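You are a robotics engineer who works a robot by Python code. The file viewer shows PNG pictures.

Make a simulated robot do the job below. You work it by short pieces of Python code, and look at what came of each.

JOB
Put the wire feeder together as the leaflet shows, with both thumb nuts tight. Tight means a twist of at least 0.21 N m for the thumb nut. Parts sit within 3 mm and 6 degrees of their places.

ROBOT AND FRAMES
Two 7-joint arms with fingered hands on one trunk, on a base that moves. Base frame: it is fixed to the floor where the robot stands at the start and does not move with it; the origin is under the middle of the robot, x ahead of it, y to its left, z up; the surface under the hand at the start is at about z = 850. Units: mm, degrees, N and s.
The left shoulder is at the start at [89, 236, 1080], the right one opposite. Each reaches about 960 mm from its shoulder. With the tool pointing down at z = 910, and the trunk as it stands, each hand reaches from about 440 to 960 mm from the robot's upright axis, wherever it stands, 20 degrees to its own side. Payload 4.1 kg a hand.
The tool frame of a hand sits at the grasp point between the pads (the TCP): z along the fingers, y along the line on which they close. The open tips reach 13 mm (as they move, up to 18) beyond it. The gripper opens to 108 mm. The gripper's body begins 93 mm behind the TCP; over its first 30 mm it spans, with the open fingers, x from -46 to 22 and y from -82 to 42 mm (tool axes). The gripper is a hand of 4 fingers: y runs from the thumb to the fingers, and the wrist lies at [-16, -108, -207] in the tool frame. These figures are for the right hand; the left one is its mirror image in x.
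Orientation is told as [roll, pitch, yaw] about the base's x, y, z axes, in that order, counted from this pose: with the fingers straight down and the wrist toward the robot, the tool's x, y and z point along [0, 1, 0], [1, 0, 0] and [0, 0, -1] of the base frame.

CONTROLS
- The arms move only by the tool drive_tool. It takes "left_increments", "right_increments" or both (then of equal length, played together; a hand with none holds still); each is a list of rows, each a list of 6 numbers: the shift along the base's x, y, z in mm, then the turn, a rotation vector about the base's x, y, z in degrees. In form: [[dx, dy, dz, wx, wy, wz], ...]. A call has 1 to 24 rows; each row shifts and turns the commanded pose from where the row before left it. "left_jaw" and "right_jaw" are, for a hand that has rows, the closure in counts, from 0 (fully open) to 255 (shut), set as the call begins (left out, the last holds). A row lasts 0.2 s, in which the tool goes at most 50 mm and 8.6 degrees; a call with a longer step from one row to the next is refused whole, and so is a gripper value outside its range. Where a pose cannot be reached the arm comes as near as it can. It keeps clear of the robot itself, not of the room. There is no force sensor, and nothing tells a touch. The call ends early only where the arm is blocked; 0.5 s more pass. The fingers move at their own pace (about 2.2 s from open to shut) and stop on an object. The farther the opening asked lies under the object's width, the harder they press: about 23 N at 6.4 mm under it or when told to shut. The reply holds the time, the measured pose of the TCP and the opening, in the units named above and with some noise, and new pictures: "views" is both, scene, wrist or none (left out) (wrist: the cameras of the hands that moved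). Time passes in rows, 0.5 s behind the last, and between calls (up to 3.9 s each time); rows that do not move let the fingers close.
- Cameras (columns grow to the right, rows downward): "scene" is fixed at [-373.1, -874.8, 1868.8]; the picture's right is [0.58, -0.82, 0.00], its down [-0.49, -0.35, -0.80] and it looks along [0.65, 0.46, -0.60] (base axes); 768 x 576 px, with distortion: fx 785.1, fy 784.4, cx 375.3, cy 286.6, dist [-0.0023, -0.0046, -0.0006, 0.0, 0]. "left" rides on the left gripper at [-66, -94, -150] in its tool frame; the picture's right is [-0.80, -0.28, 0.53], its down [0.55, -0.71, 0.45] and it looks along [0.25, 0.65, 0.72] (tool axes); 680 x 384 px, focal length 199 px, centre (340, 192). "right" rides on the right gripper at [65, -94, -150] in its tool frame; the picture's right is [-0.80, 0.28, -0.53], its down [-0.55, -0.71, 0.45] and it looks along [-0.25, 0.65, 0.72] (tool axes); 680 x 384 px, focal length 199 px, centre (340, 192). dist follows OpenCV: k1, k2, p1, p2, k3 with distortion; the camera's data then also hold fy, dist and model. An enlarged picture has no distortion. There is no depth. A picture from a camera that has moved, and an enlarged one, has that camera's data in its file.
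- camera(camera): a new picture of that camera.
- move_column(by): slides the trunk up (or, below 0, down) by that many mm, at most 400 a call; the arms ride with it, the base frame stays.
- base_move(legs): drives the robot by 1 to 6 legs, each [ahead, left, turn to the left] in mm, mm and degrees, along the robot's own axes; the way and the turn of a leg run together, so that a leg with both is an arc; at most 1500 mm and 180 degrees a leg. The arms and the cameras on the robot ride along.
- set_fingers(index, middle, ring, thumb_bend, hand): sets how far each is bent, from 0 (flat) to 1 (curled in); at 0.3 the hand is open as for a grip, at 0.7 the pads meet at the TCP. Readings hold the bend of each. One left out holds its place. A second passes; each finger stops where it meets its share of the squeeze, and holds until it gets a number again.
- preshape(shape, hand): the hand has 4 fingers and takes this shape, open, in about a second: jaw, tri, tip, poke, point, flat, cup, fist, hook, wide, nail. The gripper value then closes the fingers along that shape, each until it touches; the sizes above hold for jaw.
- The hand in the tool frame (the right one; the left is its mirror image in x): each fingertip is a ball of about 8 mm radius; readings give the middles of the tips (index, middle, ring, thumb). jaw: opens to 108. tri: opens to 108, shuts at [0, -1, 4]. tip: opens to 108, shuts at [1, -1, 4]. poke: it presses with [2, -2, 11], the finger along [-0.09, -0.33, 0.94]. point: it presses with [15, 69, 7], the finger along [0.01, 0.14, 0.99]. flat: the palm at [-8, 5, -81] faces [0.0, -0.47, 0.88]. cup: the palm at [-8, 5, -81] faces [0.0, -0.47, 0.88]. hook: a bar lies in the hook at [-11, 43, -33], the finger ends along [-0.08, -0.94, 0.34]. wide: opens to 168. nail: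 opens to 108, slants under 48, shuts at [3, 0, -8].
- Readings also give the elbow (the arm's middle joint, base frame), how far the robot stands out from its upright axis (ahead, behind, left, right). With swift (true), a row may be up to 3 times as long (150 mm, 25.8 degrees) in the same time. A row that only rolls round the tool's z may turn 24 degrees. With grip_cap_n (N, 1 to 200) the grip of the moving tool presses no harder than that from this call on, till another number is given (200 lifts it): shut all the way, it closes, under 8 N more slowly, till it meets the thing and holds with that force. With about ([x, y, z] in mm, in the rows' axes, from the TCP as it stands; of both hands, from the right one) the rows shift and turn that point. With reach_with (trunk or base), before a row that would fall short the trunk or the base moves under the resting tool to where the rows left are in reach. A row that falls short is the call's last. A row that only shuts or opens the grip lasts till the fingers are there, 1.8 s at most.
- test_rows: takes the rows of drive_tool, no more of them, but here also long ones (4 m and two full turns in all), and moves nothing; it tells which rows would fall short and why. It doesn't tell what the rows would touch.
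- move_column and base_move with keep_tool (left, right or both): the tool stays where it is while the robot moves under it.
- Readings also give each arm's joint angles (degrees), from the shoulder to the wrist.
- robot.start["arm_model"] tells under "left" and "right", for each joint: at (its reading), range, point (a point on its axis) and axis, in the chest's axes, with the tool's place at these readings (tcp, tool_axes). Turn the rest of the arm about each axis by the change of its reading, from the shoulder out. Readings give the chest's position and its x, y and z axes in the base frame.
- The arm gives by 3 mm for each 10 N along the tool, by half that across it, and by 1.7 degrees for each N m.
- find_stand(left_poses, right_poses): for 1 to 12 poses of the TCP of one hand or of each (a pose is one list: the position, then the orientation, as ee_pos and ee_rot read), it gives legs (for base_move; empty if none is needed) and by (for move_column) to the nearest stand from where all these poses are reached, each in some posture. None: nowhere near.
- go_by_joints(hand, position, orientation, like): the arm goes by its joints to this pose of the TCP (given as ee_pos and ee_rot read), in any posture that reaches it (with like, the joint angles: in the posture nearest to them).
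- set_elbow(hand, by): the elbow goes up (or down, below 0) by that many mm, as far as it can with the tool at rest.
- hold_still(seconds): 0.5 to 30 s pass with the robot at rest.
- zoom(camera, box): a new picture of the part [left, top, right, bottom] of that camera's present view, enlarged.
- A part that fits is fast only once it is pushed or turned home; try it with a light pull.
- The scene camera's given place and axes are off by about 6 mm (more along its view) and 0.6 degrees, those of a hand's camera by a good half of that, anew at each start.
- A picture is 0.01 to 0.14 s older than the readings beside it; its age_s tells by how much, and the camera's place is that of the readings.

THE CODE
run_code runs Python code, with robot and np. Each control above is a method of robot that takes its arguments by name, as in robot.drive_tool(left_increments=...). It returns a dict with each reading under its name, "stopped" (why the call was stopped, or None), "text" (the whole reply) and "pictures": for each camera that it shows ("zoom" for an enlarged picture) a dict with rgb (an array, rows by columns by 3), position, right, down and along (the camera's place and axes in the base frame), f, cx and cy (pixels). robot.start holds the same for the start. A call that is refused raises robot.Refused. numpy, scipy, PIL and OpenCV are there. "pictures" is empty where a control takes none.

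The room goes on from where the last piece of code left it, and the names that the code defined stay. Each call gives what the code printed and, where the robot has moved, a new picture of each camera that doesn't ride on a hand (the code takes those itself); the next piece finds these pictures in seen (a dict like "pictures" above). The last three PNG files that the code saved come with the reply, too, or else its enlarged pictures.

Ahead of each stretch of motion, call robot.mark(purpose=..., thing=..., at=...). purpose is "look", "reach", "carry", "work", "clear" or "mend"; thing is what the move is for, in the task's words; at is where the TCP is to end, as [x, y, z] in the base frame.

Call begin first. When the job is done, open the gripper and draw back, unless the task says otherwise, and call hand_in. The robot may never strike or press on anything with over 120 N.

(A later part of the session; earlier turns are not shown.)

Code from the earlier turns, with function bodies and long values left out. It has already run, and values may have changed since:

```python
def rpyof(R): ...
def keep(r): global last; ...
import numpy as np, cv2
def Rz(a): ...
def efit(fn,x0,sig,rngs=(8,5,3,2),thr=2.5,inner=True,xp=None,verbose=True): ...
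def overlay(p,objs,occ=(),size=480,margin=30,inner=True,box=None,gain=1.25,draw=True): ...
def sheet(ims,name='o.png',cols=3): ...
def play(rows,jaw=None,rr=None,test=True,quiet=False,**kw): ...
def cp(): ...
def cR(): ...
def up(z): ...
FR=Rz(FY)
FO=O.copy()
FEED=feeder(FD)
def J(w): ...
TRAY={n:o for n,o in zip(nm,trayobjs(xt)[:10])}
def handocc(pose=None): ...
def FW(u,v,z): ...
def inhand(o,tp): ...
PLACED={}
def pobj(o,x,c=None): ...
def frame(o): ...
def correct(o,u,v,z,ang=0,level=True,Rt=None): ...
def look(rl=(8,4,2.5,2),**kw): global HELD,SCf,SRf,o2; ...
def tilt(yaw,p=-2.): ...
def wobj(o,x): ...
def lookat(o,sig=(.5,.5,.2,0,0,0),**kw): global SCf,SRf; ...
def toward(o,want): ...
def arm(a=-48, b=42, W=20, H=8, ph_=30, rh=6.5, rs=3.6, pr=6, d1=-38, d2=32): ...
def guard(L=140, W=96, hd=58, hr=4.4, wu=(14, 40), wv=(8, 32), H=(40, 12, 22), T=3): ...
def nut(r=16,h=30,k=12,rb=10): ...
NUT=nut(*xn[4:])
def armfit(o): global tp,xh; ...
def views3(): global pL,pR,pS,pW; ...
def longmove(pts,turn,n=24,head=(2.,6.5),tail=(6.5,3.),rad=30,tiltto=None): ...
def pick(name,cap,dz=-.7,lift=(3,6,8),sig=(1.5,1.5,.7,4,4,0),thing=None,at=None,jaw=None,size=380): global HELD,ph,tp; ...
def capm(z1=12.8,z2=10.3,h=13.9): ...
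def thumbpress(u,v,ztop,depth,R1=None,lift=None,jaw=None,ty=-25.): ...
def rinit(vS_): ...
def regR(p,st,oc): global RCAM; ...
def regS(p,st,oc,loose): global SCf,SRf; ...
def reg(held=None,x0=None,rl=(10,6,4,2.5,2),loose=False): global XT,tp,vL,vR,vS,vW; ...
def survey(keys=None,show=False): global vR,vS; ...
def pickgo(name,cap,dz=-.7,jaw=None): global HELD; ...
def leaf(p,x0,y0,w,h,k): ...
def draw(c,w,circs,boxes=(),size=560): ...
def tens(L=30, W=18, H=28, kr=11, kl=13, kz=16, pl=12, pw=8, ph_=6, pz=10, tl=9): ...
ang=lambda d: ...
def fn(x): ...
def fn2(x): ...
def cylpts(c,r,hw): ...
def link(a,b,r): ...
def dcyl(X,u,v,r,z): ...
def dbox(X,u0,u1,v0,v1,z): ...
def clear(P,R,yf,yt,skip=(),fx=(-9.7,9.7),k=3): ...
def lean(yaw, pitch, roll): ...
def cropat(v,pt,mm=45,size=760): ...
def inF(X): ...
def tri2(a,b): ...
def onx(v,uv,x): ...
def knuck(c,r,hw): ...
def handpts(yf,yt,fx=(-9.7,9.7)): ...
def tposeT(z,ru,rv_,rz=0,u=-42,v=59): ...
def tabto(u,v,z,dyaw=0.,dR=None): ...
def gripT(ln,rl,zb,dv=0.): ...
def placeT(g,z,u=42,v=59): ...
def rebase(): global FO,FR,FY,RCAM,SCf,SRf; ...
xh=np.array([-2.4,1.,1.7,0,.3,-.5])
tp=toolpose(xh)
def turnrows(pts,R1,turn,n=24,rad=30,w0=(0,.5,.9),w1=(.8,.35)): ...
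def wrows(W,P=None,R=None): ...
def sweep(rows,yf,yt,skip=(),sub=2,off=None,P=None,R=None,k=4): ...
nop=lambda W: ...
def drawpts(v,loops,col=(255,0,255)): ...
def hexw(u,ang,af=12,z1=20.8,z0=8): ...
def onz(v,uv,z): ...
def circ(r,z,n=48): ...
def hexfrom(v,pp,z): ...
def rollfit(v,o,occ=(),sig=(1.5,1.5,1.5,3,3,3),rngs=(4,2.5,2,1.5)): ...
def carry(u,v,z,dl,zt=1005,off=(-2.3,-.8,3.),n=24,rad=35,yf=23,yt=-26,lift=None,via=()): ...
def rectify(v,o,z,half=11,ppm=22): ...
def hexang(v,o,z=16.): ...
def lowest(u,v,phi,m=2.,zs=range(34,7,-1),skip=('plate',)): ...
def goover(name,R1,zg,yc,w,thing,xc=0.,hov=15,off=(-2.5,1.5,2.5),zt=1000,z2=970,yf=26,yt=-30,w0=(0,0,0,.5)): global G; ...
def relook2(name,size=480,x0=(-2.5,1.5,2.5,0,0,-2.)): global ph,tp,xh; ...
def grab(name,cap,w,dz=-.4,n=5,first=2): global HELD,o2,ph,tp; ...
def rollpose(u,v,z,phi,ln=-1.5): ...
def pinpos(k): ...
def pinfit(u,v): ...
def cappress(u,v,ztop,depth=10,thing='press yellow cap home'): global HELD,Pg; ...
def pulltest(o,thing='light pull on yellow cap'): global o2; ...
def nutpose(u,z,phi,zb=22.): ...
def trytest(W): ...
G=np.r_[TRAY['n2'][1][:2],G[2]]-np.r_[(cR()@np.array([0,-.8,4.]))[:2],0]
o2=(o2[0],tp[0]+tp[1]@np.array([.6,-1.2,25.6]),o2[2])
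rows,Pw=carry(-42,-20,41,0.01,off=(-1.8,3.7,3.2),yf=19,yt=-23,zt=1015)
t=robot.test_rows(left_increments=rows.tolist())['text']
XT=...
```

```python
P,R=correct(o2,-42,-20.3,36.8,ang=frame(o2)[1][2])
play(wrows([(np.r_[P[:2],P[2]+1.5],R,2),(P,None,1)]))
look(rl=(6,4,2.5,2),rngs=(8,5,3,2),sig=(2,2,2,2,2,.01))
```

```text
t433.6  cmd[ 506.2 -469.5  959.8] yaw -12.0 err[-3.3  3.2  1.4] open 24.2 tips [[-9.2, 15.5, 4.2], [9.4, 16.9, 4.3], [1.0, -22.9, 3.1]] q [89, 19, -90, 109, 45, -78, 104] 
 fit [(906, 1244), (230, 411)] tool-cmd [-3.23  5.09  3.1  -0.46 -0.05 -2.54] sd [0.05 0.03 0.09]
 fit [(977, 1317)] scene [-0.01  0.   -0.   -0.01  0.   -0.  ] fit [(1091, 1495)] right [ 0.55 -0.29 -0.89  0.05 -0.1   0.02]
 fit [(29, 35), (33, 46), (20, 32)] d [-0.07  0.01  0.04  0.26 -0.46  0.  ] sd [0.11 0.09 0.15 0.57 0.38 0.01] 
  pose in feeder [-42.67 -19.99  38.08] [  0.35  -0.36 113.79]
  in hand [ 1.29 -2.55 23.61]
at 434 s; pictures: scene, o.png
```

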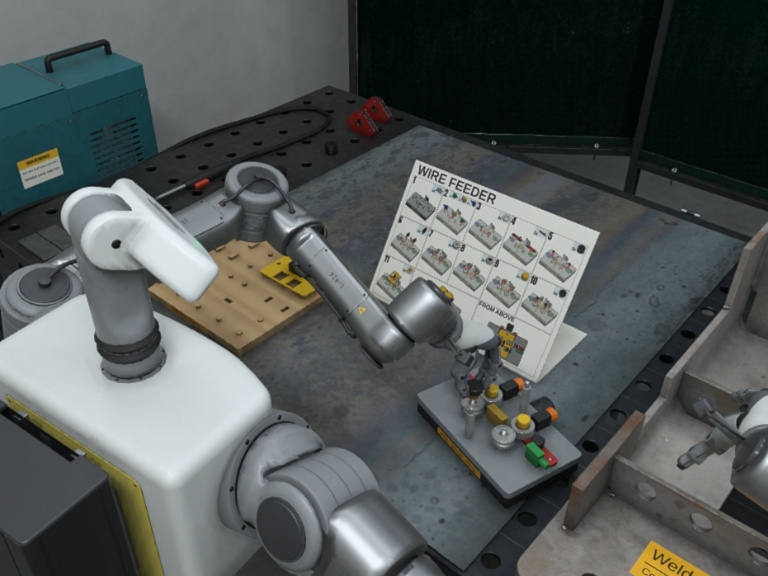

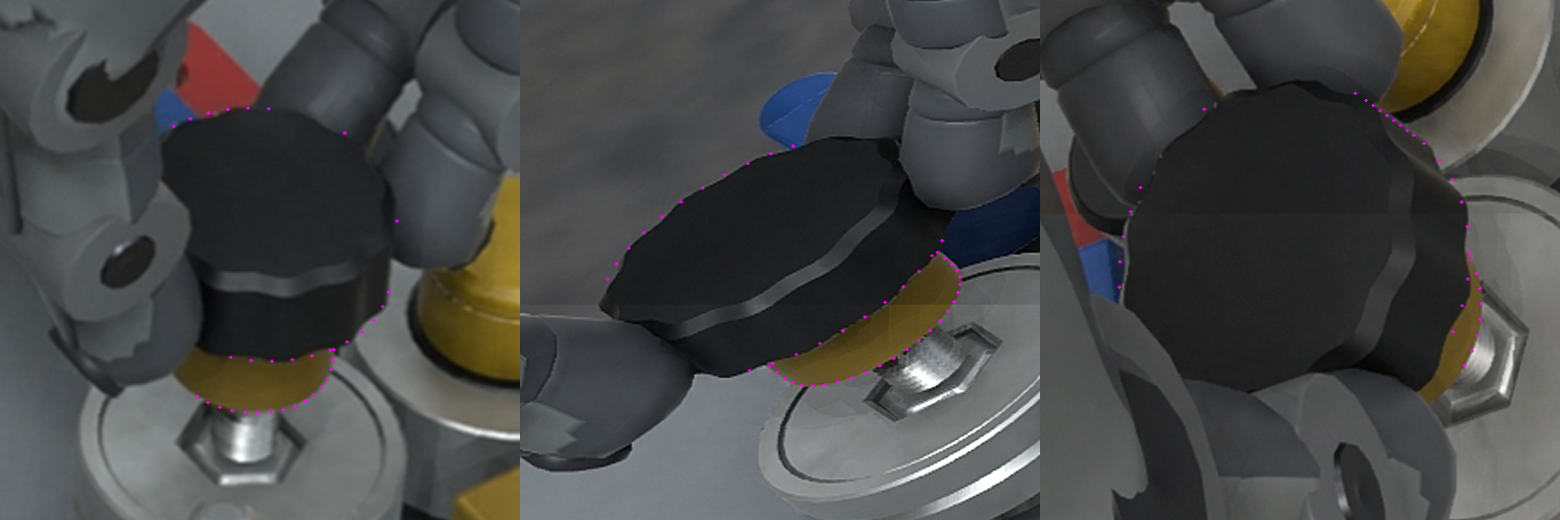

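```python
P,R=correct(o2,-42,-20,35.5,level=False)
play(wrows([(P,R,2),(P-up(5.5),None,3)]))
look(rl=(6,4,2.5,2),rngs=(12,8,5,3,2),sig=(2,2,3,2,2,.01))
```

```text
t435.1  cmd[ 505.9 -470.1  951.7] yaw -12.0 err[-2.9  4.2  1.5] open 24.1 tips [[-9.2, 15.5, 4.2], [9.4, 16.9, 4.3], [1.0, -22.9, 3.1]] q [88, 19, -90, 108, 44, -77, 104] 
 fit [(906, 1220), (206, 399)] tool-cmd [-2.97  4.7   2.65 -0.4   0.05 -2.63] sd [0.04 0.03 0.09]
 fit [(934, 1252)] scene [ 0.  0.  0. -0.  0. -0.] fit [(1017, 1435)] right [ 0.43 -0.38 -0.88  0.06 -0.1   0.01]
 fit [(27, 36), (36, 44), (20, 32)] d [ 0.02 -0.24 -0.28 -0.84  0.85 -0.  ] sd [0.12 0.09 0.16 0.57 0.41 0.01] 
  pose in feeder [-41.9  -20.04  29.27] [ -0.61   0.51 113.71]
  in hand [ 1.49 -2.92 23.89]
at 435 s; pictures: scene, o.png
```

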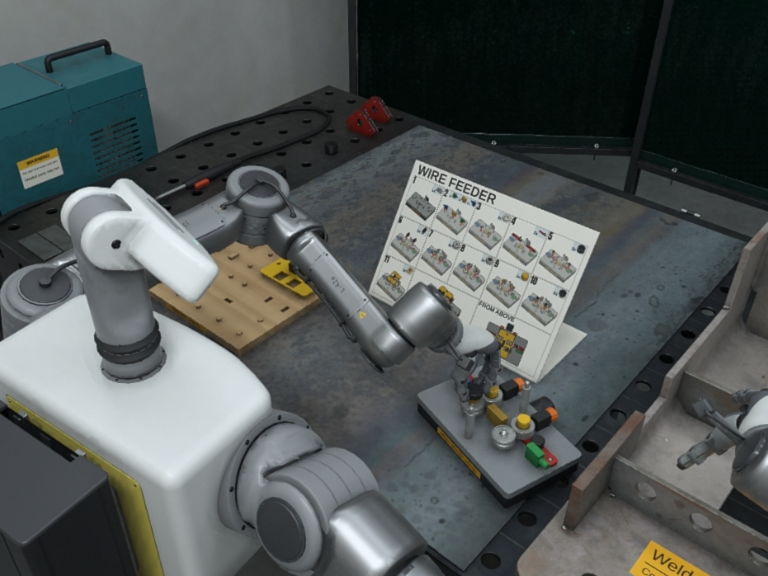

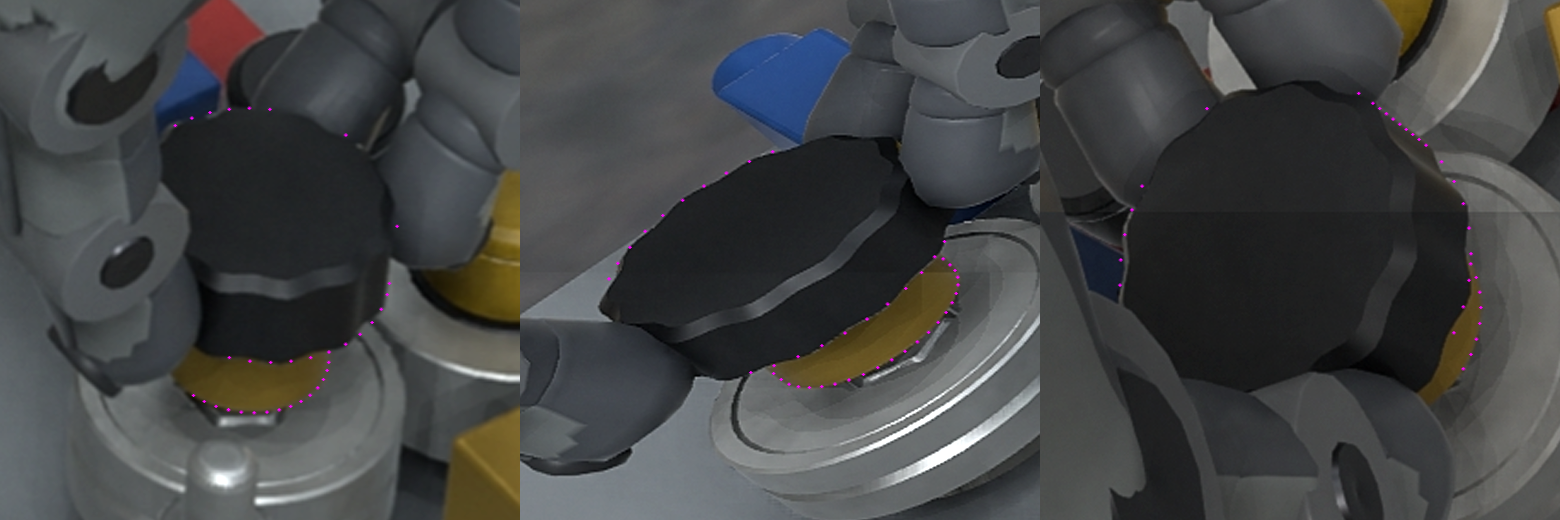

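```python
def screwrows(steps,axis_xy,corr=(0,0)):
    """steps: (turn, dz) per row; the hand turns about the upright through axis_xy (true place)"""
    P=tp[0].copy();A=np.r_[axis_xy[:2],0];out=[];n=len(steps)
    for k,(a,dz) in enumerate(steps):
        d=P-A;d[2]=0;Pn=P+Rz(a)@d-d+up(dz);out.append(np.r_[Pn-P+np.r_[np.array(corr)/n,0],0,0,a]);P=Pn
    return np.array(out)
AX=FW(-42,-20,0)
print(clear(tp[0],tp[1],17,-23))
rws=screwrows([(-4,0),(-8,0),(-8.5,0),(-8.5,0),(-8.5,0),(-8.5,0),(-8.5,-.3),(-8.5,-.8),(-8,-1),(-4,-.9)],AX)
print(sweep(rws,17,-23))
robot.mark(purpose='work',thing='screw left thumb nut on',at=(tp[0]-up(3)).round().tolist())
play(rws)
look(rl=(10,6,4,2.5,2),rngs=(12,8,5,3,2),sig=(2,2,3,2,2,.01))
```

```text
[('ycL', 1.6), ('rpinL', 9.3), ('prL', 13.9)]
[('ycL', (0.2, 4)), ('rpinL', (7.4, 4)), ('brass', (7.8, 9)), ('prL', (11.6, 9))]
t437.6  cmd[ 502.7 -471.4  948.7] yaw -87.0 err[-2.   4.7  4.2] open 24.1 tips [[-9.5, 14.5, 4.3], [9.4, 16.9, 4.3], [0.8, -23.6, 2.7]] q [97, 25, -95, 97, 100, -30, -3] 
 fit [(630, 750), (208, 353)] tool-cmd [-2.94  4.1   5.17 -0.7   0.51 -2.24] sd [0.04 0.06 0.08]
 fit [(949, 1271)] scene [ 0.03  0.02  0.   -0.   -0.   -0.01] fit [(960, 1381)] right [ 0.72  0.05 -0.85  0.   -0.09  0.03]
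 fit [(24, 35), (12, 17), (21, 32)] d [-0.72 -0.24  0.11 -0.1  -0.26 -0.  ] sd [0.13 0.08 0.14 0.42 0.74 0.01] 
  pose in feeder [-41.88 -20.05  28.87] [ 0.38 -0.18 39.1 ]
  in hand [ 1.53 -3.64 23.77]
at 438 s; pictures: scene, o.png
```

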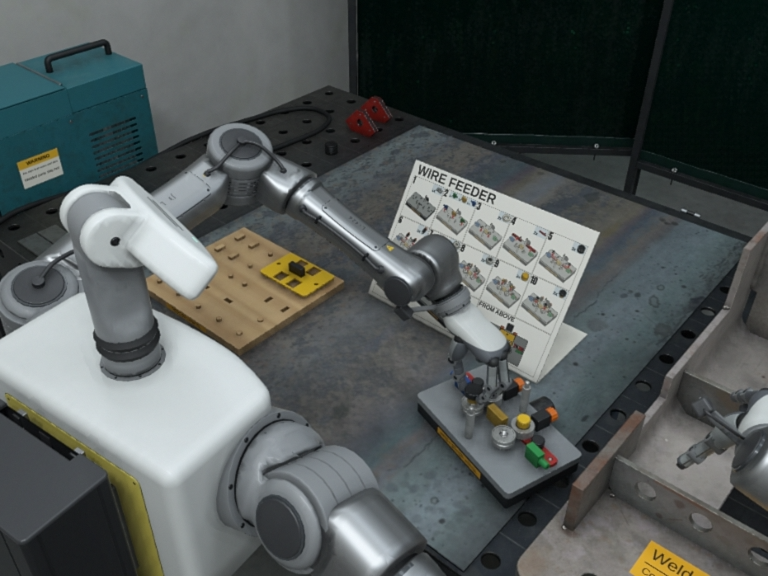

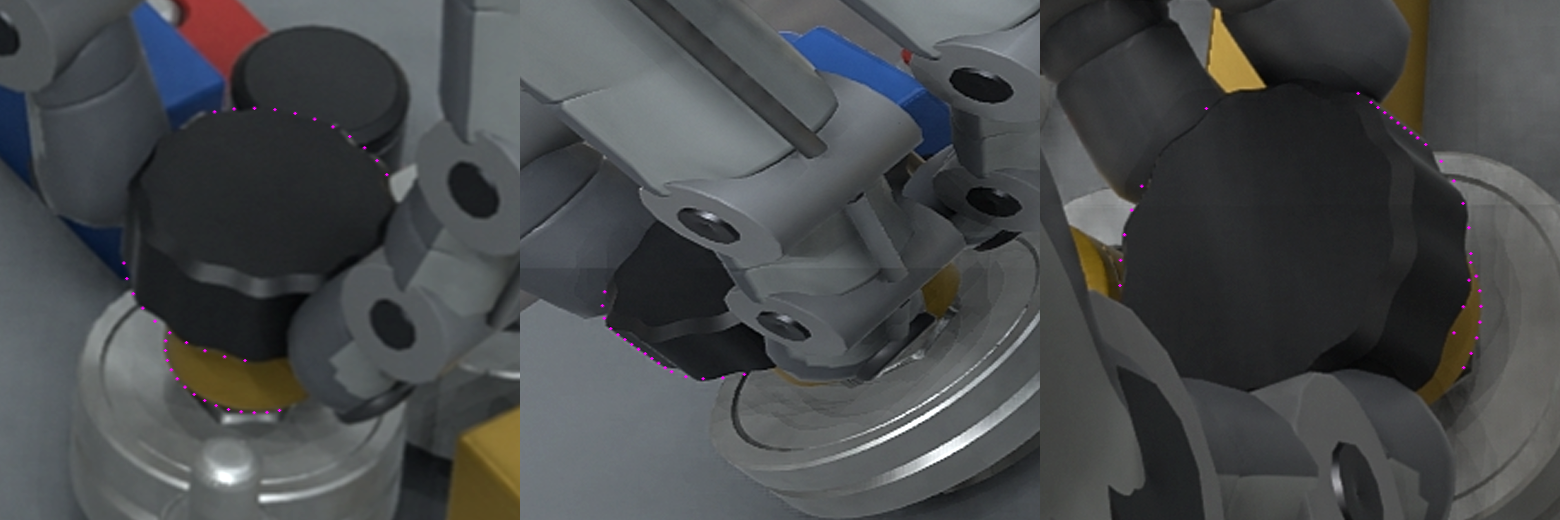

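```python
LOG=[(-87,28.87)]
rws=screwrows([(-5,0)]+[(-8.5,0)]*6+[(-6,0),(-3,0)],AX)
print(sweep(rws,17,-23),sweep(rws[-1:]*0,22,-27.5,P=cp()+rws[:,:3].sum(0),R=Rz(rws[:,5].sum())@cR()))
play(rws)
look(rl=(10,6,4,2.5,2),rngs=(8,5,3,2),sig=(1,1,3,1,1,.01))
```

```text
[('pinF', (7.6, 8)), ('postF', (9.7, 8)), ('brass', (10.0, 1)), ('ycL', (11.9, 0))] [('pinF', (5.2, 0)), ('postF', (6.2, 0)), ('ycL', (15.9, 0))]
t439.9  cmd[ 500.1 -468.8  948.7] yaw -152.0 err[-1.6  4.2  1.7] open 23.4 tips [[-9.5, 14.5, 4.3], [8.7, 16.2, 4.3], [1.8, -24.6, 3.7]] q [89, 6, -71, 58, 123, -88, -87] 
 fit [(384, 730), (82, 287)] tool-cmd [-3.41  4.42  5.35 -0.41  0.51 -2.22] sd [0.06 0.07 0.13]
 fit [(934, 1297)] scene [ 0.   -0.03  0.    0.    0.   -0.  ] fit [(1077, 1523)] right [ 0.57 -0.18 -1.01 -0.   -0.07  0.03]
 fit [(2, 3), (17, 32), (23, 34)] d [ 0.35  0.28 -0.67  0.5  -0.05  0.  ] sd [0.1  0.09 0.12 0.45 0.53 0.01] 
  pose in feeder [-41.58 -20.1   28.39] [  1.04  -0.87 -25.88]
  in hand [ 2.06 -3.61 24.42]
at 440 s; pictures: scene, o.png
```

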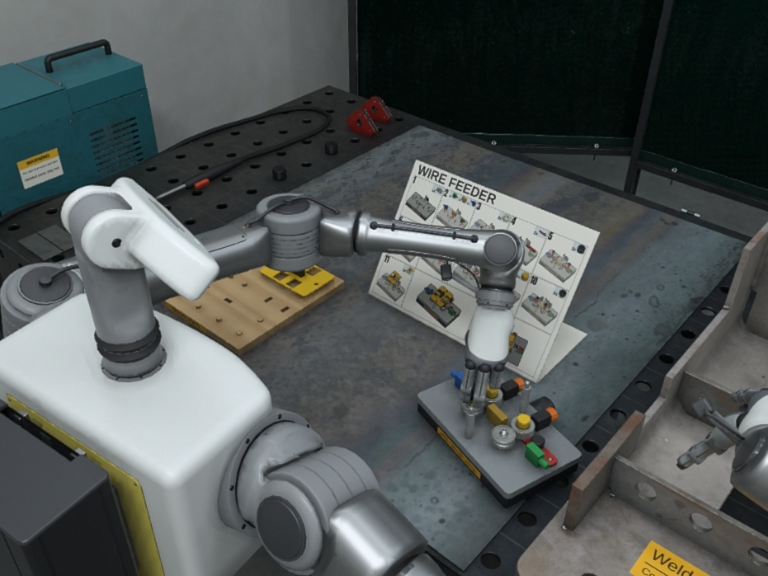

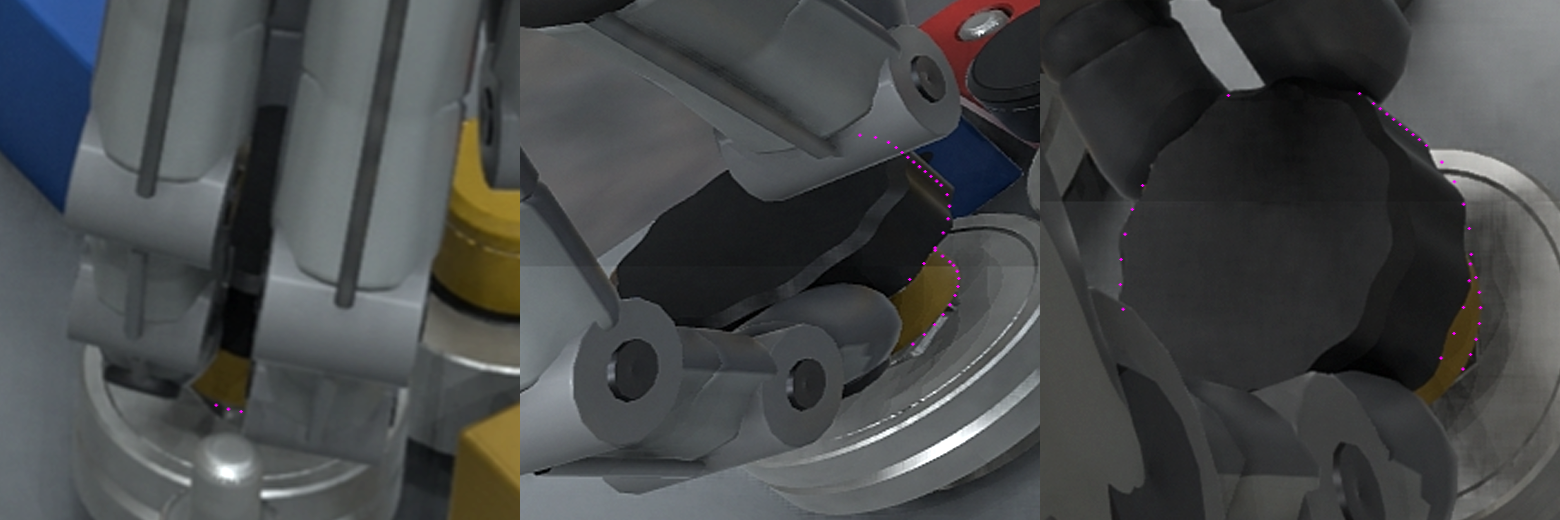

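```python
print(rpyof(cR()),rpyof(tp[1]),last['left_ee_rot'],last['left joints allow a turn about the tool\'s z of'] if 'left joints allow a turn about the tool\'s z of' in last else [k for k in last.keys()])
for rw in ([[0,0,3,0,0,0],[0.5,0,0,0,0,20]],[[0,0,3,0,0,0],list(np.r_[0,0,0,-20*cR()[:,2]])]):
    try: print(robot.test_rows(left_increments=rw)['text'][:300])
    except Exception as e: print('refused',e)
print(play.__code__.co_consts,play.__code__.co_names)
```

```text
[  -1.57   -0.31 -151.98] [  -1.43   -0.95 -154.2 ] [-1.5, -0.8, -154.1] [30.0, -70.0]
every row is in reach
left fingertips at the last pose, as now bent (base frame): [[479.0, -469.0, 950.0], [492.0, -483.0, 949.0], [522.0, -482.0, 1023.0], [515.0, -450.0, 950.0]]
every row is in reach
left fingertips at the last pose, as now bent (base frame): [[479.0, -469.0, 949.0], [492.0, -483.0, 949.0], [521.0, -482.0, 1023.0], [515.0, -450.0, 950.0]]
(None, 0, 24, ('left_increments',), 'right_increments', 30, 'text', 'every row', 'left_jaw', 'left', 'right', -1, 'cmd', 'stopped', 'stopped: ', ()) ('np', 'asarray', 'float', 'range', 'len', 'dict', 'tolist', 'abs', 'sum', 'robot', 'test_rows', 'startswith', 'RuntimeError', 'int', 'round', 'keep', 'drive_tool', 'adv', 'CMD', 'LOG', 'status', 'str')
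at 440 s; pictures: scene
```

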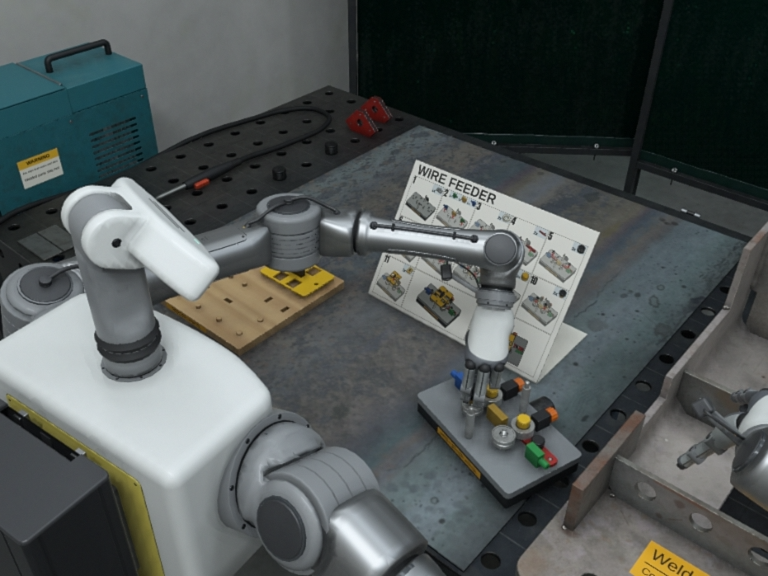

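```python
def swingback(u,znut,yaw1,off,zb=22.8,lift=10.,step=16.,w=40,yc=-1.5):
    """open, lift, turn back to yaw1 (commanded) and come down round the knob"""
    y0=rpyof(cR())[2];T=(yaw1-y0)%360;n=int(np.ceil(T/step))+1;wt=np.ones(n);wt[0]=wt[-1]=.5;s=np.cumsum(wt)/wt.sum()
    c=cp();A=FW(u,-20,znut+zb+3.7)-np.array(off);W=[(c,None,1),(c+up(lift*.6),tilt(y0,0),1)]
    P0=A-tilt(y0-2.3,0)@np.array([0,yc,0]);e=c-P0
    for k in range(n):
        y=y0+T*s[k];P=A-tilt(y-2.3,0)@np.array([0,yc,0]);P[:2]+=e[:2]*max(0,1-(k+1)/3);P[2]=max(c[2],A[2])+lift if k<n-2 else A[2]+lift*(.8 if k==n-2 else .35)
        W.append((P,tilt(y,0),1))
    W.append((np.r_[P[:2],A[2]],None,1))
    return wrows(W)
def tryplay(rws,**kw):
    try: return play(rws,**kw)
    except robot.Refused as e:
        print('refused:',str(e)[:200]);return play(rws,swift=True,**kw)
off=np.array([-3,4.4,3.])
rws=swingback(-42,28.4,68,off);print(np.round(rws,1));print(sweep(rws,26,-27.5,off=off))
```

```text
[[ 0.   0.   0.   0.   0.   0. ]
 [ 0.   0.   6.  -1.2 -1.   0. ]
 [ 0.8 -0.2  8.3  0.   0.   7.9]
 [ 0.9 -0.4  0.   0.   0.  15.7]
 [ 1.  -0.3  0.   0.   0.  15.7]
 [ 0.4 -0.1  0.   0.   0.  15.7]
 [ 0.4 -0.   0.   0.   0.  15.7]
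 [ 0.4  0.1  0.   0.   0.  15.7]
 [ 0.4  0.2  0.   0.   0.  15.7]
 [ 0.3  0.3  0.   0.   0.  15.7]
 [ 0.2  0.4  0.   0.   0.  15.7]
 [ 0.1  0.4  0.   0.   0.  15.7]
 [-0.   0.4  0.   0.   0.  15.7]
 [-0.1  0.4  0.   0.   0.  15.7]
 [-0.2  0.3  0.   0.   0.  15.7]
 [-0.3  0.3 -2.   0.   0.  15.7]
 [-0.2  0.1 -4.5  0.   0.   7.9]
 [ 0.   0.  -3.5  0.   0.   0. ]]
[('postF', (2.7, 0)), ('pinF', (2.9, 0)), ('ycL', (12.0, 8)), ('guideL', (13.4, 17))]
at 440 s; pictures: none, as the robot has not moved
```

```python
robot.mark(purpose='reach',thing='left thumb nut, new grip',at=(cp()+rws[:,:3].sum(0)+off).round().tolist())
tryplay(rws,jaw=J(39),grip_cap_n=200);HELD=None
def nutlook(u,z,show=True,rl=(10,6,4,2.5,2),loose=False):
    global o2
    views3();reg(None,x0=XT,rl=rl,loose=loose);o=(FR,FW(u,-20,z),NUT);oc=[(FR,FO,FEED),handocc(tp)]+[p for k,p in PLACED.items() if k!=('nL' if u<0 else 'nR')]
    x,sd=efit(lambda x:[(v,[pobj(o,x)],oc) for v in (vS,vR,vL)],np.zeros(6),[.3,.3,3,.3,.3,.01],rngs=(10,6,4,2.5,2));o2=pobj(o,x);print('nut',frame(o2)[0],'sd',sd[2].round(2),'in hand',inhand(o2,tp)[1])
    if show: sheet([overlay(v,[o2],oc,size=520,margin=45) for v in (vS,vR,vL)])
    return frame(o2)[0][2]
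XT=np.r_[off,-.4,0,-2.4];zn=nutlook(-42,28.4)
```

```text
refused: row 16 steps farther than a row can; nothing moved
t444.9  cmd[ 504.1 -467.   953.1] yaw 68.0 err[-4.1  3.8  2. ] open 38.3 tips [[-8.0, 25.7, 3.9], [9.3, 28.0, 4.2], [1.3, -27.6, 2.7]] q [102, -1, -93, 79, 90, -104, 163] 
 fit [(961, 1384), (316, 574)] tool-cmd [-4.03  5.84  3.73 -0.01 -0.36 -2.58] sd [0.03 0.03 0.06]
 fit [(869, 1244)] scene [-0.    0.03  0.   -0.    0.    0.  ] fit [(1140, 1561)] right [ 0.42 -0.22 -0.82  0.01 -0.1   0.03]
 fit [(30, 44), (7, 15), (34, 52)] nut [-41.9  -19.96  28.4 ] sd 0.13 in hand [-1.43 -2.54 27.24]
at 445 s; pictures: scene, o.png
```

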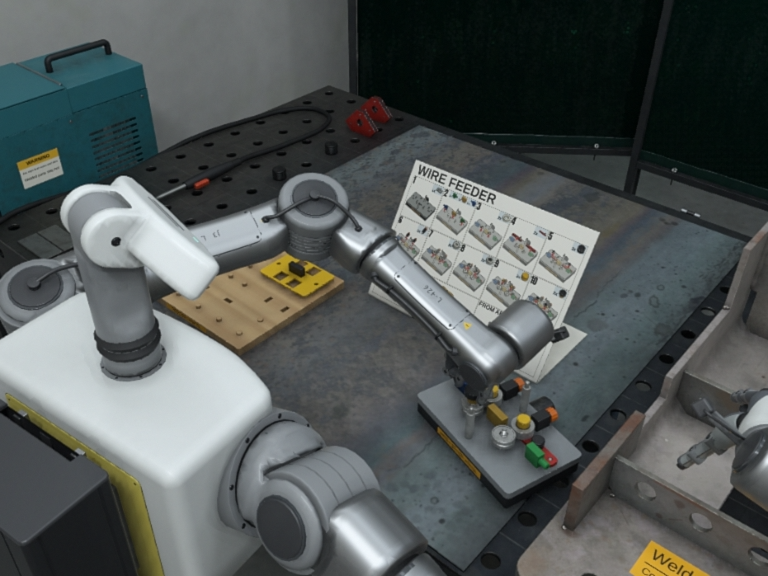

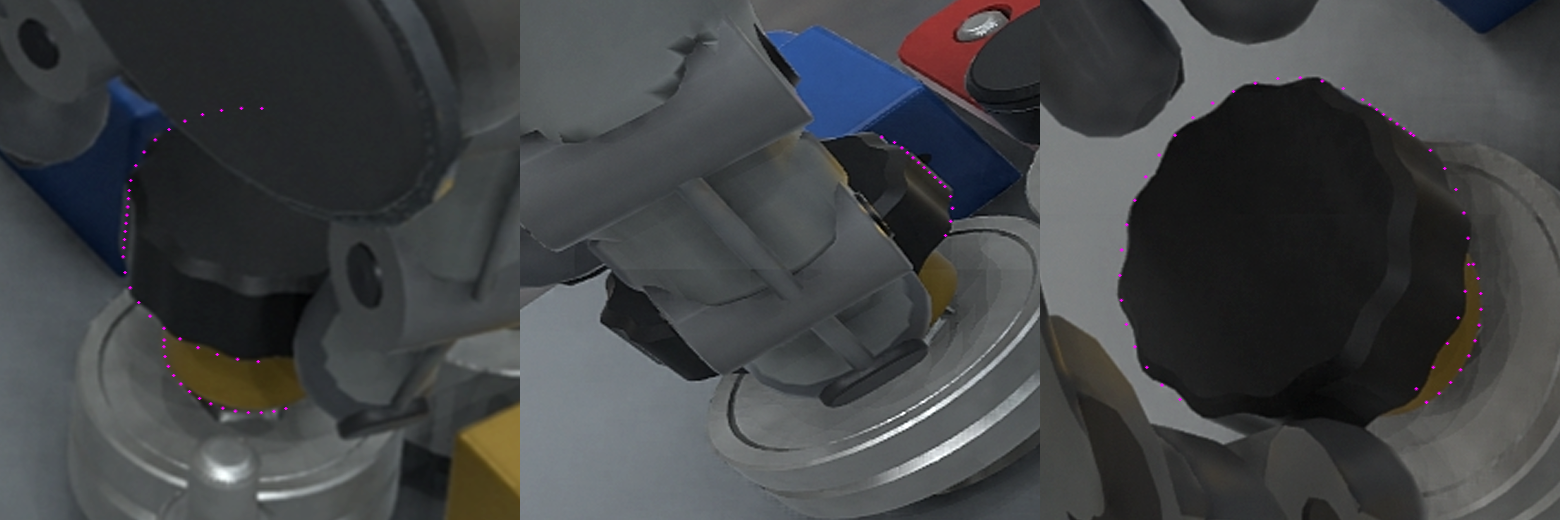

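```python
def stroke(u,yaw1,dz,cap,zb=22.6,step=10.,xc=0.,yc=-1.8,corr=(0,0),quiet=False,skipclose=False):
    global tp
    A=FW(u,-20,0);d=np.r_[A[:2],o2[1][2]+zb+3.7]-tp[1]@np.array([xc,yc,0])-tp[0]
    if not skipclose:
        play([np.r_[d,0,0,0],np.zeros(6)],jaw=255,grip_cap_n=cap,quiet=True);tp=(tp[0]+d,tp[1]);print('shut at',last['left_opening'],last['left_fingertips'][:2],last['left_fingertips'][3])
    T=-((rpyof(cR())[2]-yaw1)%360);n=min(24,int(np.ceil(-T/step))+1);wt=np.ones(n);wt[0]=wt[-1]=.5;wt/=wt.sum()
    rws=screwrows([(T*k,dz*k) for k in wt],A,corr);print(sweep(rws,18,-22.5,off=tp[0]-cp()));tryplay(rws,quiet=quiet)
robot.mark(purpose='work',thing='screw left thumb nut on',at=FW(-42,-20,53).round().tolist())
stroke(-42,-150,-.8,9,corr=(-.5,1.))
zn2=nutlook(-42,27)
```

```text
shut at 23.1 [[-8.5, 18.3, 4.3], [10.1, 17.8, 4.9]] [0.8, -22.2, 2.9]
[('ycL', (1.4, 12)), ('rpinL', (8.4, 6)), ('pinF', (9.1, 22)), ('postF', (11.0, 22))]
t451.5  cmd[ 502.4 -469.6  951.3] yaw -150.0 err[-3.6  3.6  2.5] open 22.0 tips [[-10.6, 16.5, 3.2], [10.3, 16.6, 4.1], [0.8, -22.2, 2.9]] q [105, 4, -130, 48, 1, 77, 56] 
 fit [(397, 801), (93, 366)] tool-cmd [-4.61  5.16  4.98 -0.06  0.68 -2.73] sd [0.07 0.07 0.12]
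 fit [(930, 1297)] scene [-0.1   0.16  0.   -0.01 -0.01  0.06] fit [(1114, 1558)] right [ 0.8  -0.48 -1.   -0.12 -0.16 -0.03]
 fit [(6, 8), (23, 29), (13, 31)] nut [-41.95 -20.01  27.98] sd 0.11 in hand [ 0.93 -2.87 27.13]
at 452 s; pictures: scene, o.png
```

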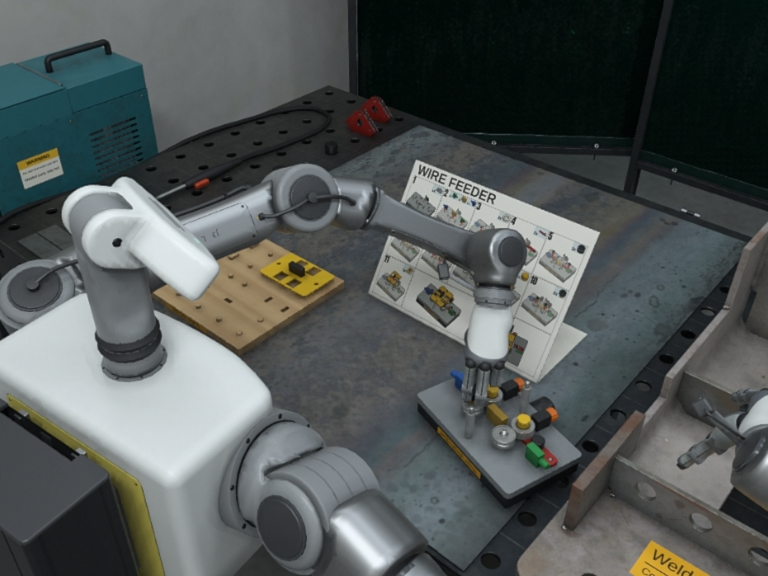

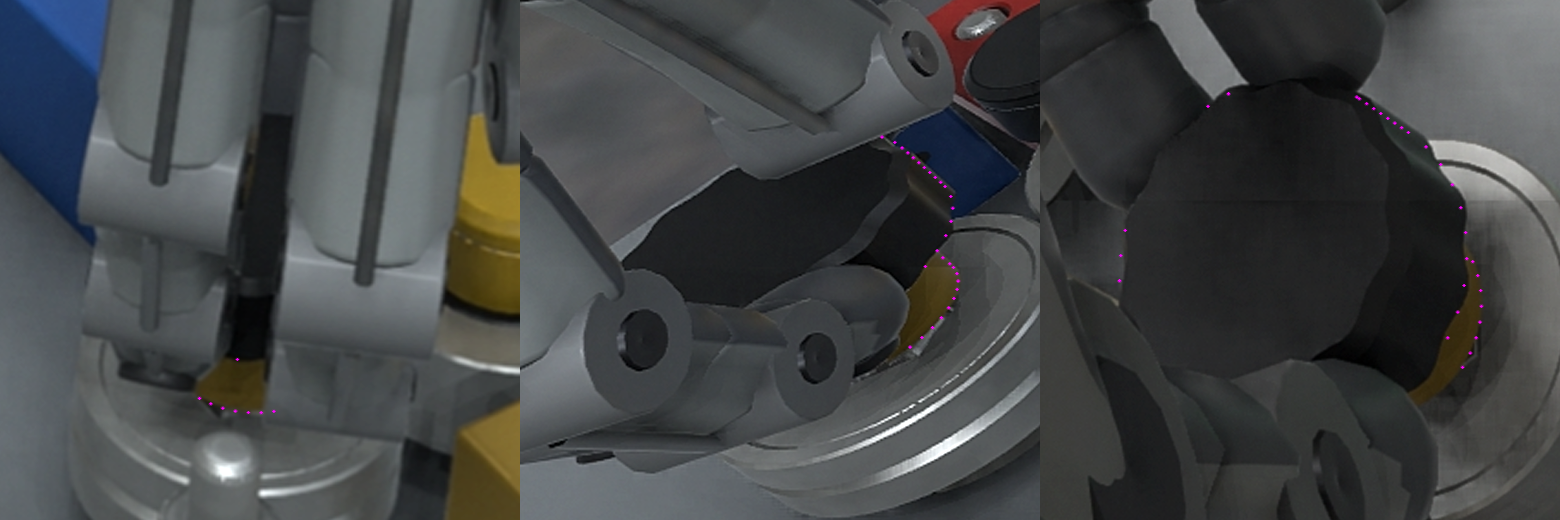

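```python
VV=[(vS,vR,vL)]
off=np.array([-4.2,5.6,3.7])
rws=swingback(-42,27.8,68,off,zb=22.6);print(sweep(rws,26,-27.5,off=off))
robot.mark(purpose='reach',thing='left thumb nut, new grip',at=(cp()+rws[:,:3].sum(0)+off).round().tolist())
play(rws,jaw=J(39),grip_cap_n=200,swift=True)
XT=np.r_[off,0,-.3,-2.5];zn=nutlook(-42,27.8);VV.append((vS,vR,vL))
```

```text
[('postF', (5.4, 0)), ('pinF', (5.6, 0)), ('ycL', (11.2, 7)), ('guideL', (12.7, 17))]
t457.0  cmd[ 505.3 -468.2  951.6] yaw 68.0 err[-2.8  2.8  3.2] open 38.5 tips [[-10.0, 25.6, 4.3], [10.3, 27.7, 4.4], [1.9, -27.3, 2.8]] q [112, -3, -103, 78, 101, -93, 162] 
 fit [(886, 1318), (304, 565)] tool-cmd [-3.37  5.09  4.12 -0.03 -0.45 -2.8 ] sd [0.03 0.03 0.06]
 fit [(872, 1241)] scene [ 0.11 -0.15  0.    0.   -0.   -0.06] fit [(1114, 1545)] right [ 0.51 -0.33 -0.86  0.02 -0.08  0.04]
 fit [(27, 47), (5, 12), (29, 49)] nut [-41.73 -19.95  27.93] sd 0.14 in hand [ 1.1  -1.73 26.57]
at 457 s; pictures: scene, o.png
```

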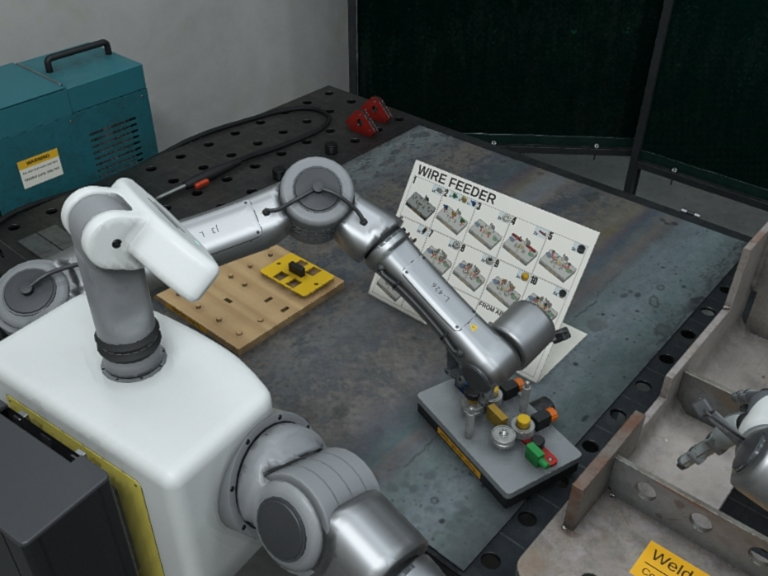

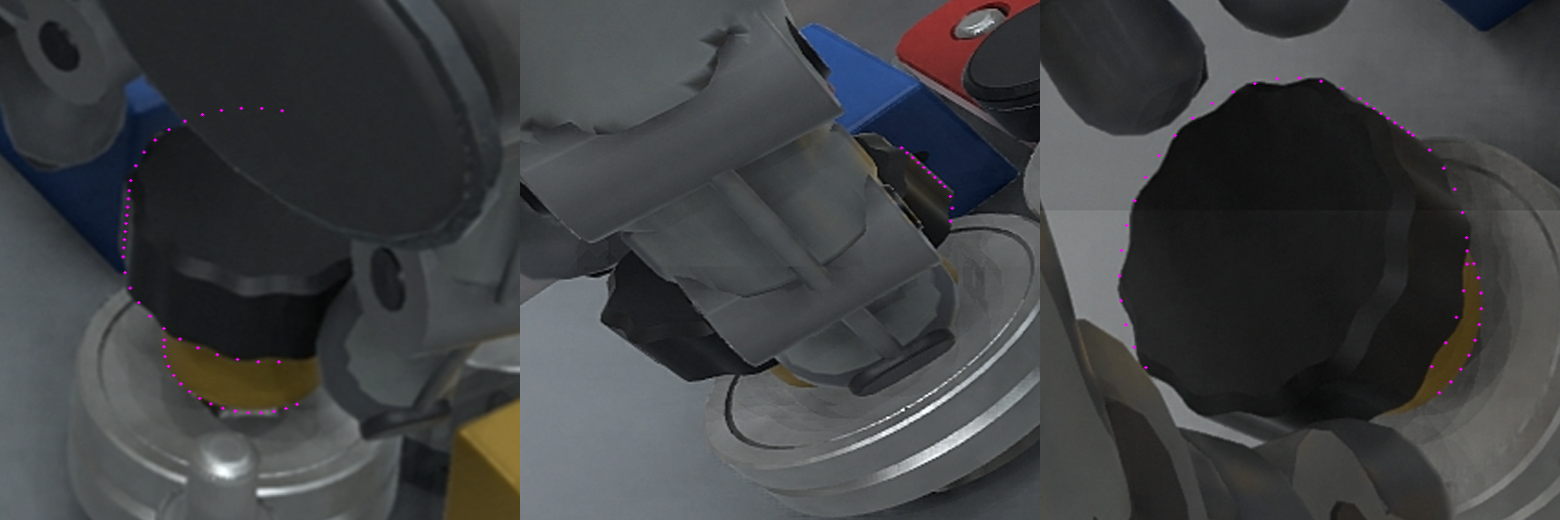

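```python
ZL=[28.4,27.93]
def cycle(u,y1,y0,cap=9,zt=54.6,step=13.,pitch=.5,side='left'):
    """grip, turn to y1, let go, swing back to y0, measure"""
    global XT,zn
    robot.mark(purpose='work',thing='screw %s thumb nut on'%side,at=FW(u,-20,zt).round().tolist())
    z=frame(o2)[0][2];zb=max(22.6,zt-3.7-z)
    stroke(u,y1,-.2,cap,zb=zb,step=step,quiet=True);print('end of stroke',last['left_opening'],np.round(np.array(last['left_ee_pos'])-cp(),1),np.round(last['left_ee_rot'][2]-rpyof(cR())[2],1))
    off=XT[:3].copy();rws=swingback(u,z-pitch,y0,off,zb=max(22.6,zt-3.7-z+pitch),lift=8)
    robot.mark(purpose='reach',thing='%s thumb nut, new grip'%side,at=(cp()+rws[:,:3].sum(0)+off).round().tolist())
    play(rws,jaw=J(39),grip_cap_n=200,swift=True,quiet=True)
    zn=nutlook(u,z-pitch);return zn
for i in range(2):
    ZL.append(cycle(-42,-152,70));print(ZL)
```

```text
shut at 25.4 [[-9.5, 18.4, 5.2], [10.2, 16.9, 4.4]] [2.1, -26.2, 3.2]
[('ycL', (1.6, 5)), ('rpinL', (8.3, 5)), ('pinF', (8.9, 17)), ('postF', (11.0, 17))]
end of stroke 23.8 [-3.8  4.1  2.5] -2.4
 fit [(892, 1321), (313, 577)] tool-cmd [-3.34  5.57  4.64  0.3  -0.24 -2.64] sd [0.03 0.03 0.06]
 fit [(858, 1244)] scene [ 0. -0.  0.  0.  0. -0.] fit [(1129, 1551)] right [ 0.2  -0.34 -0.75  0.02 -0.09  0.04]
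 fit [(31, 45), (12, 13), (29, 52)] nut [-41.78 -19.94  27.21] sd 0.13 in hand [-0.16 -2.36 27.9 ]
[28.4, 27.93, np.float64(27.207668290012748)]
shut at 23.3 [[-8.0, 16.6, 4.1], [10.1, 17.3, 3.9]] [0.3, -23.2, 3.7]
[('ycL', (1.6, 9)), ('rpinL', (8.3, 10)), ('pinF', (8.9, 18)), ('postF', (11.0, 18))]
end of stroke 22.1 [-2.4  3.9  2.9] -2.2
 fit [(859, 1315), (303, 573)] tool-cmd [-3.38  5.63  4.27  0.25 -0.61 -2.27] sd [0.03 0.03 0.06]
 fit [(849, 1234)] scene [-0.01  0.    0.    0.    0.    0.  ] fit [(1123, 1550)] right [ 0.26 -0.34 -0.71  0.01 -0.09  0.04]
 fit [(37, 47), (11, 12), (27, 50)] nut [-41.97 -19.85  26.34] sd 0.13 in hand [ 0.03 -1.8  27.88]
[28.4, 27.93, np.float64(27.207668290012748), np.float64(26.339840629861783)]
at 478 s; pictures: scene, o.png
```

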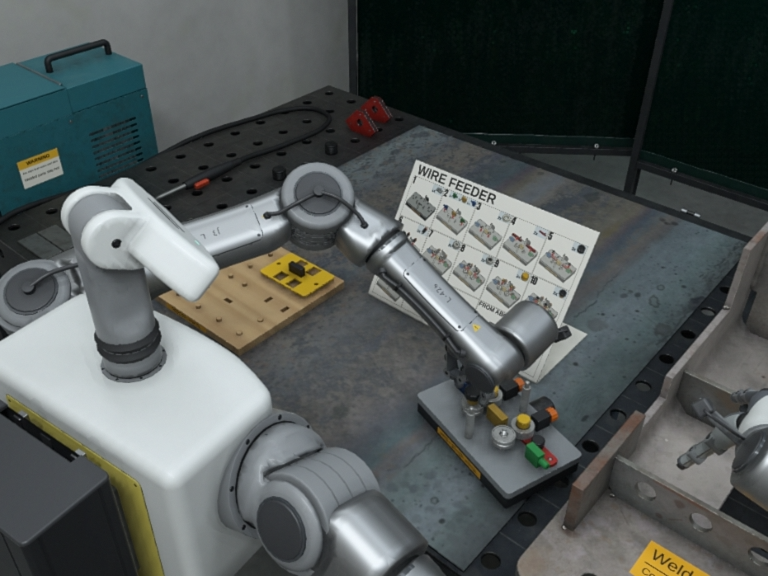

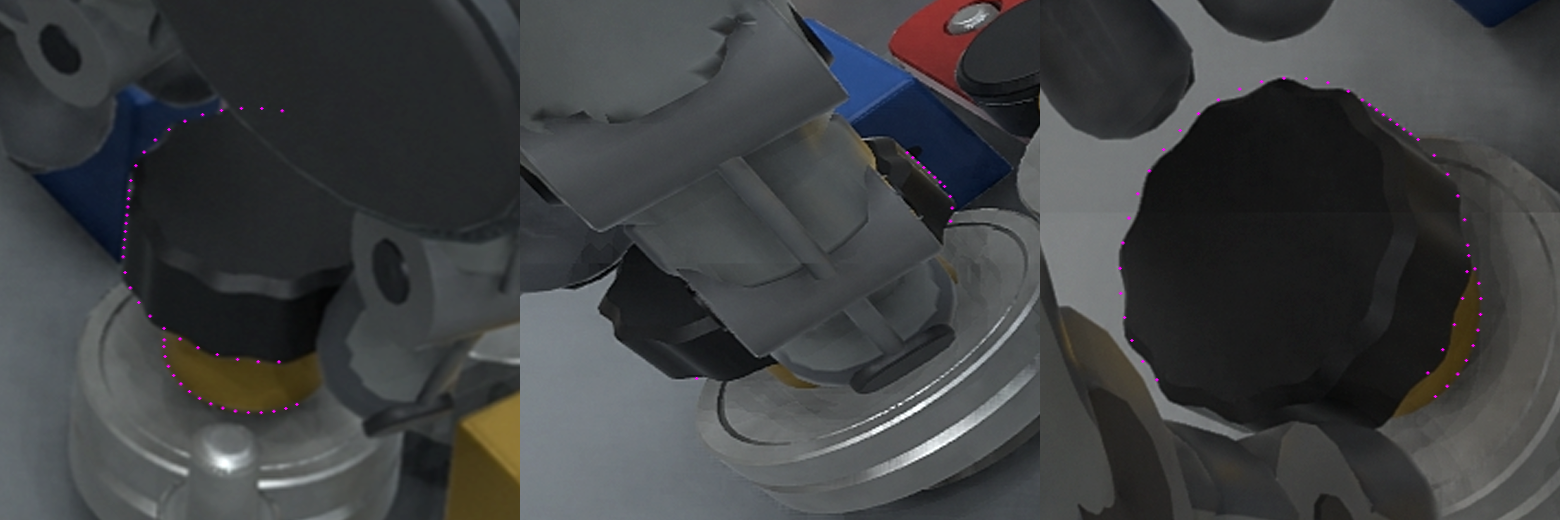

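```python
def swingback(u,znut,yaw1,off,zb=22.8,lift=10.,step=16.,w=40,yc=-1.5,tl=0.):
    """open, lift, turn back to yaw1 (commanded) and come down round the knob"""
    y0=rpyof(cR())[2];T=(yaw1-y0)%360;n=int(np.ceil(T/step))+1;wt=np.ones(n);wt[0]=wt[-1]=.5;s=np.cumsum(wt)/wt.sum()
    c=cp();A=FW(u,-20,znut+zb+3.7)-np.array(off);W=[(c,None,1),(c+up(lift*.6),None,1)]
    P0=A-tilt(y0-2.3,0)@np.array([0,yc,0]);e=c-P0
    for k in range(n):
        y=y0+T*s[k];P=A-tilt(y-2.3,0)@np.array([0,yc,0]);P[:2]+=e[:2]*max(0,1-(k+1)/3);P[2]=max(c[2],A[2])+lift if k<n-2 else A[2]+lift*(.8 if k==n-2 else .35)
        W.append((P,tilt(y,tl),1))
    W.append((np.r_[P[:2],A[2]],None,1))
    return wrows(W)
def stroke(u,yaw1,dz,cap,zb=22.6,step=10.,xc=0.,yc=-1.8,corr=(0,0),quiet=False,skipclose=False):
    global tp
    A=FW(u,-20,0);d=np.r_[A[:2],o2[1][2]+zb+3.7]-Rz(rpyof(tp[1])[2])@tilt(0,0)@np.array([xc,yc,0])-tp[0]
    if not skipclose:
        play([np.r_[d,0,0,0],np.zeros(6)],jaw=255,grip_cap_n=cap,quiet=True);tp=(tp[0]+d,tp[1]);print('shut at',last['left_opening'],last['left_fingertips'][:2],last['left_fingertips'][3])
    T=-((rpyof(cR())[2]-yaw1)%360);n=min(24,int(np.ceil(-T/step))+1);wt=np.ones(n);wt[0]=wt[-1]=.5;wt/=wt.sum()
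    rws=screwrows([(T*k,dz*k) for k in wt],A,corr);print(sweep(rws,18,-22.5,off=tp[0]-cp()));play(rws,quiet=quiet,**({'swift':True} if step>8.5 else {}))
def cycle(u,y1,y0,cap=9,zt=54.6,step=13.,pitch=.75,side='left',tl=-3.,zt2=None):
    """grip, turn to y1, let go, swing back to y0, measure"""
    global XT,zn
    robot.mark(purpose='work',thing='screw %s thumb nut on'%side,at=FW(u,-20,zt).round().tolist())
    z=frame(o2)[0][2];zb=max(22.3,zt-3.7-z)
    stroke(u,y1,-.3,cap,zb=zb,step=step,quiet=True);print('end of stroke',last['left_opening'],np.round(np.array(last['left_ee_pos'])-cp(),1),np.round(last['left_ee_rot'][2]-rpyof(cR())[2],1))
    off=XT[:3].copy();zt2=zt if zt2 is None else zt2;rws=swingback(u,z-pitch,y0,off,zb=max(zt2-3.7-z+pitch,20),lift=8,tl=tl)
    robot.mark(purpose='reach',thing='%s thumb nut, new grip'%side,at=(cp()+rws[:,:3].sum(0)+off).round().tolist())
    play(rws,jaw=J(39),grip_cap_n=200,swift=True,quiet=True)
    zn=nutlook(u,z-pitch);return float(zn)
ZL.append(cycle(-42,-152,70,zt=54.3,zt2=53.4));print(ZL)
```

```text
shut at 22.5 [[-8.6, 18.1, 3.8], [10.2, 17.7, 4.3]] [1.2, -21.3, 3.4]
[('ycL', (1.2, 10)), ('rpinL', (8.0, 10)), ('pinF', (8.8, 18)), ('postF', (10.9, 18))]
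end of stroke 21.4 [-1.6  4.3  2.1] -2.3
 fit [(886, 1320), (305, 564)] tool-cmd [-3.43  5.77  4.96  0.23 -0.3  -2.27] sd [0.03 0.03 0.05]
 fit [(793, 1200)] scene [ 0.02 -0.    0.    0.   -0.   -0.01] fit [(1143, 1550)] right [ 0.43 -0.07 -0.86  0.   -0.07  0.05]
 fit [(40, 48), (5, 7), (30, 51)] nut [-41.95 -19.87  25.58] sd 0.12 in hand [-0.13 -3.31 28.36]
[28.4, 27.93, np.float64(27.207668290012748), np.float64(26.339840629861783), 25.580940363813284]
at 489 s; pictures: scene, o.png
```

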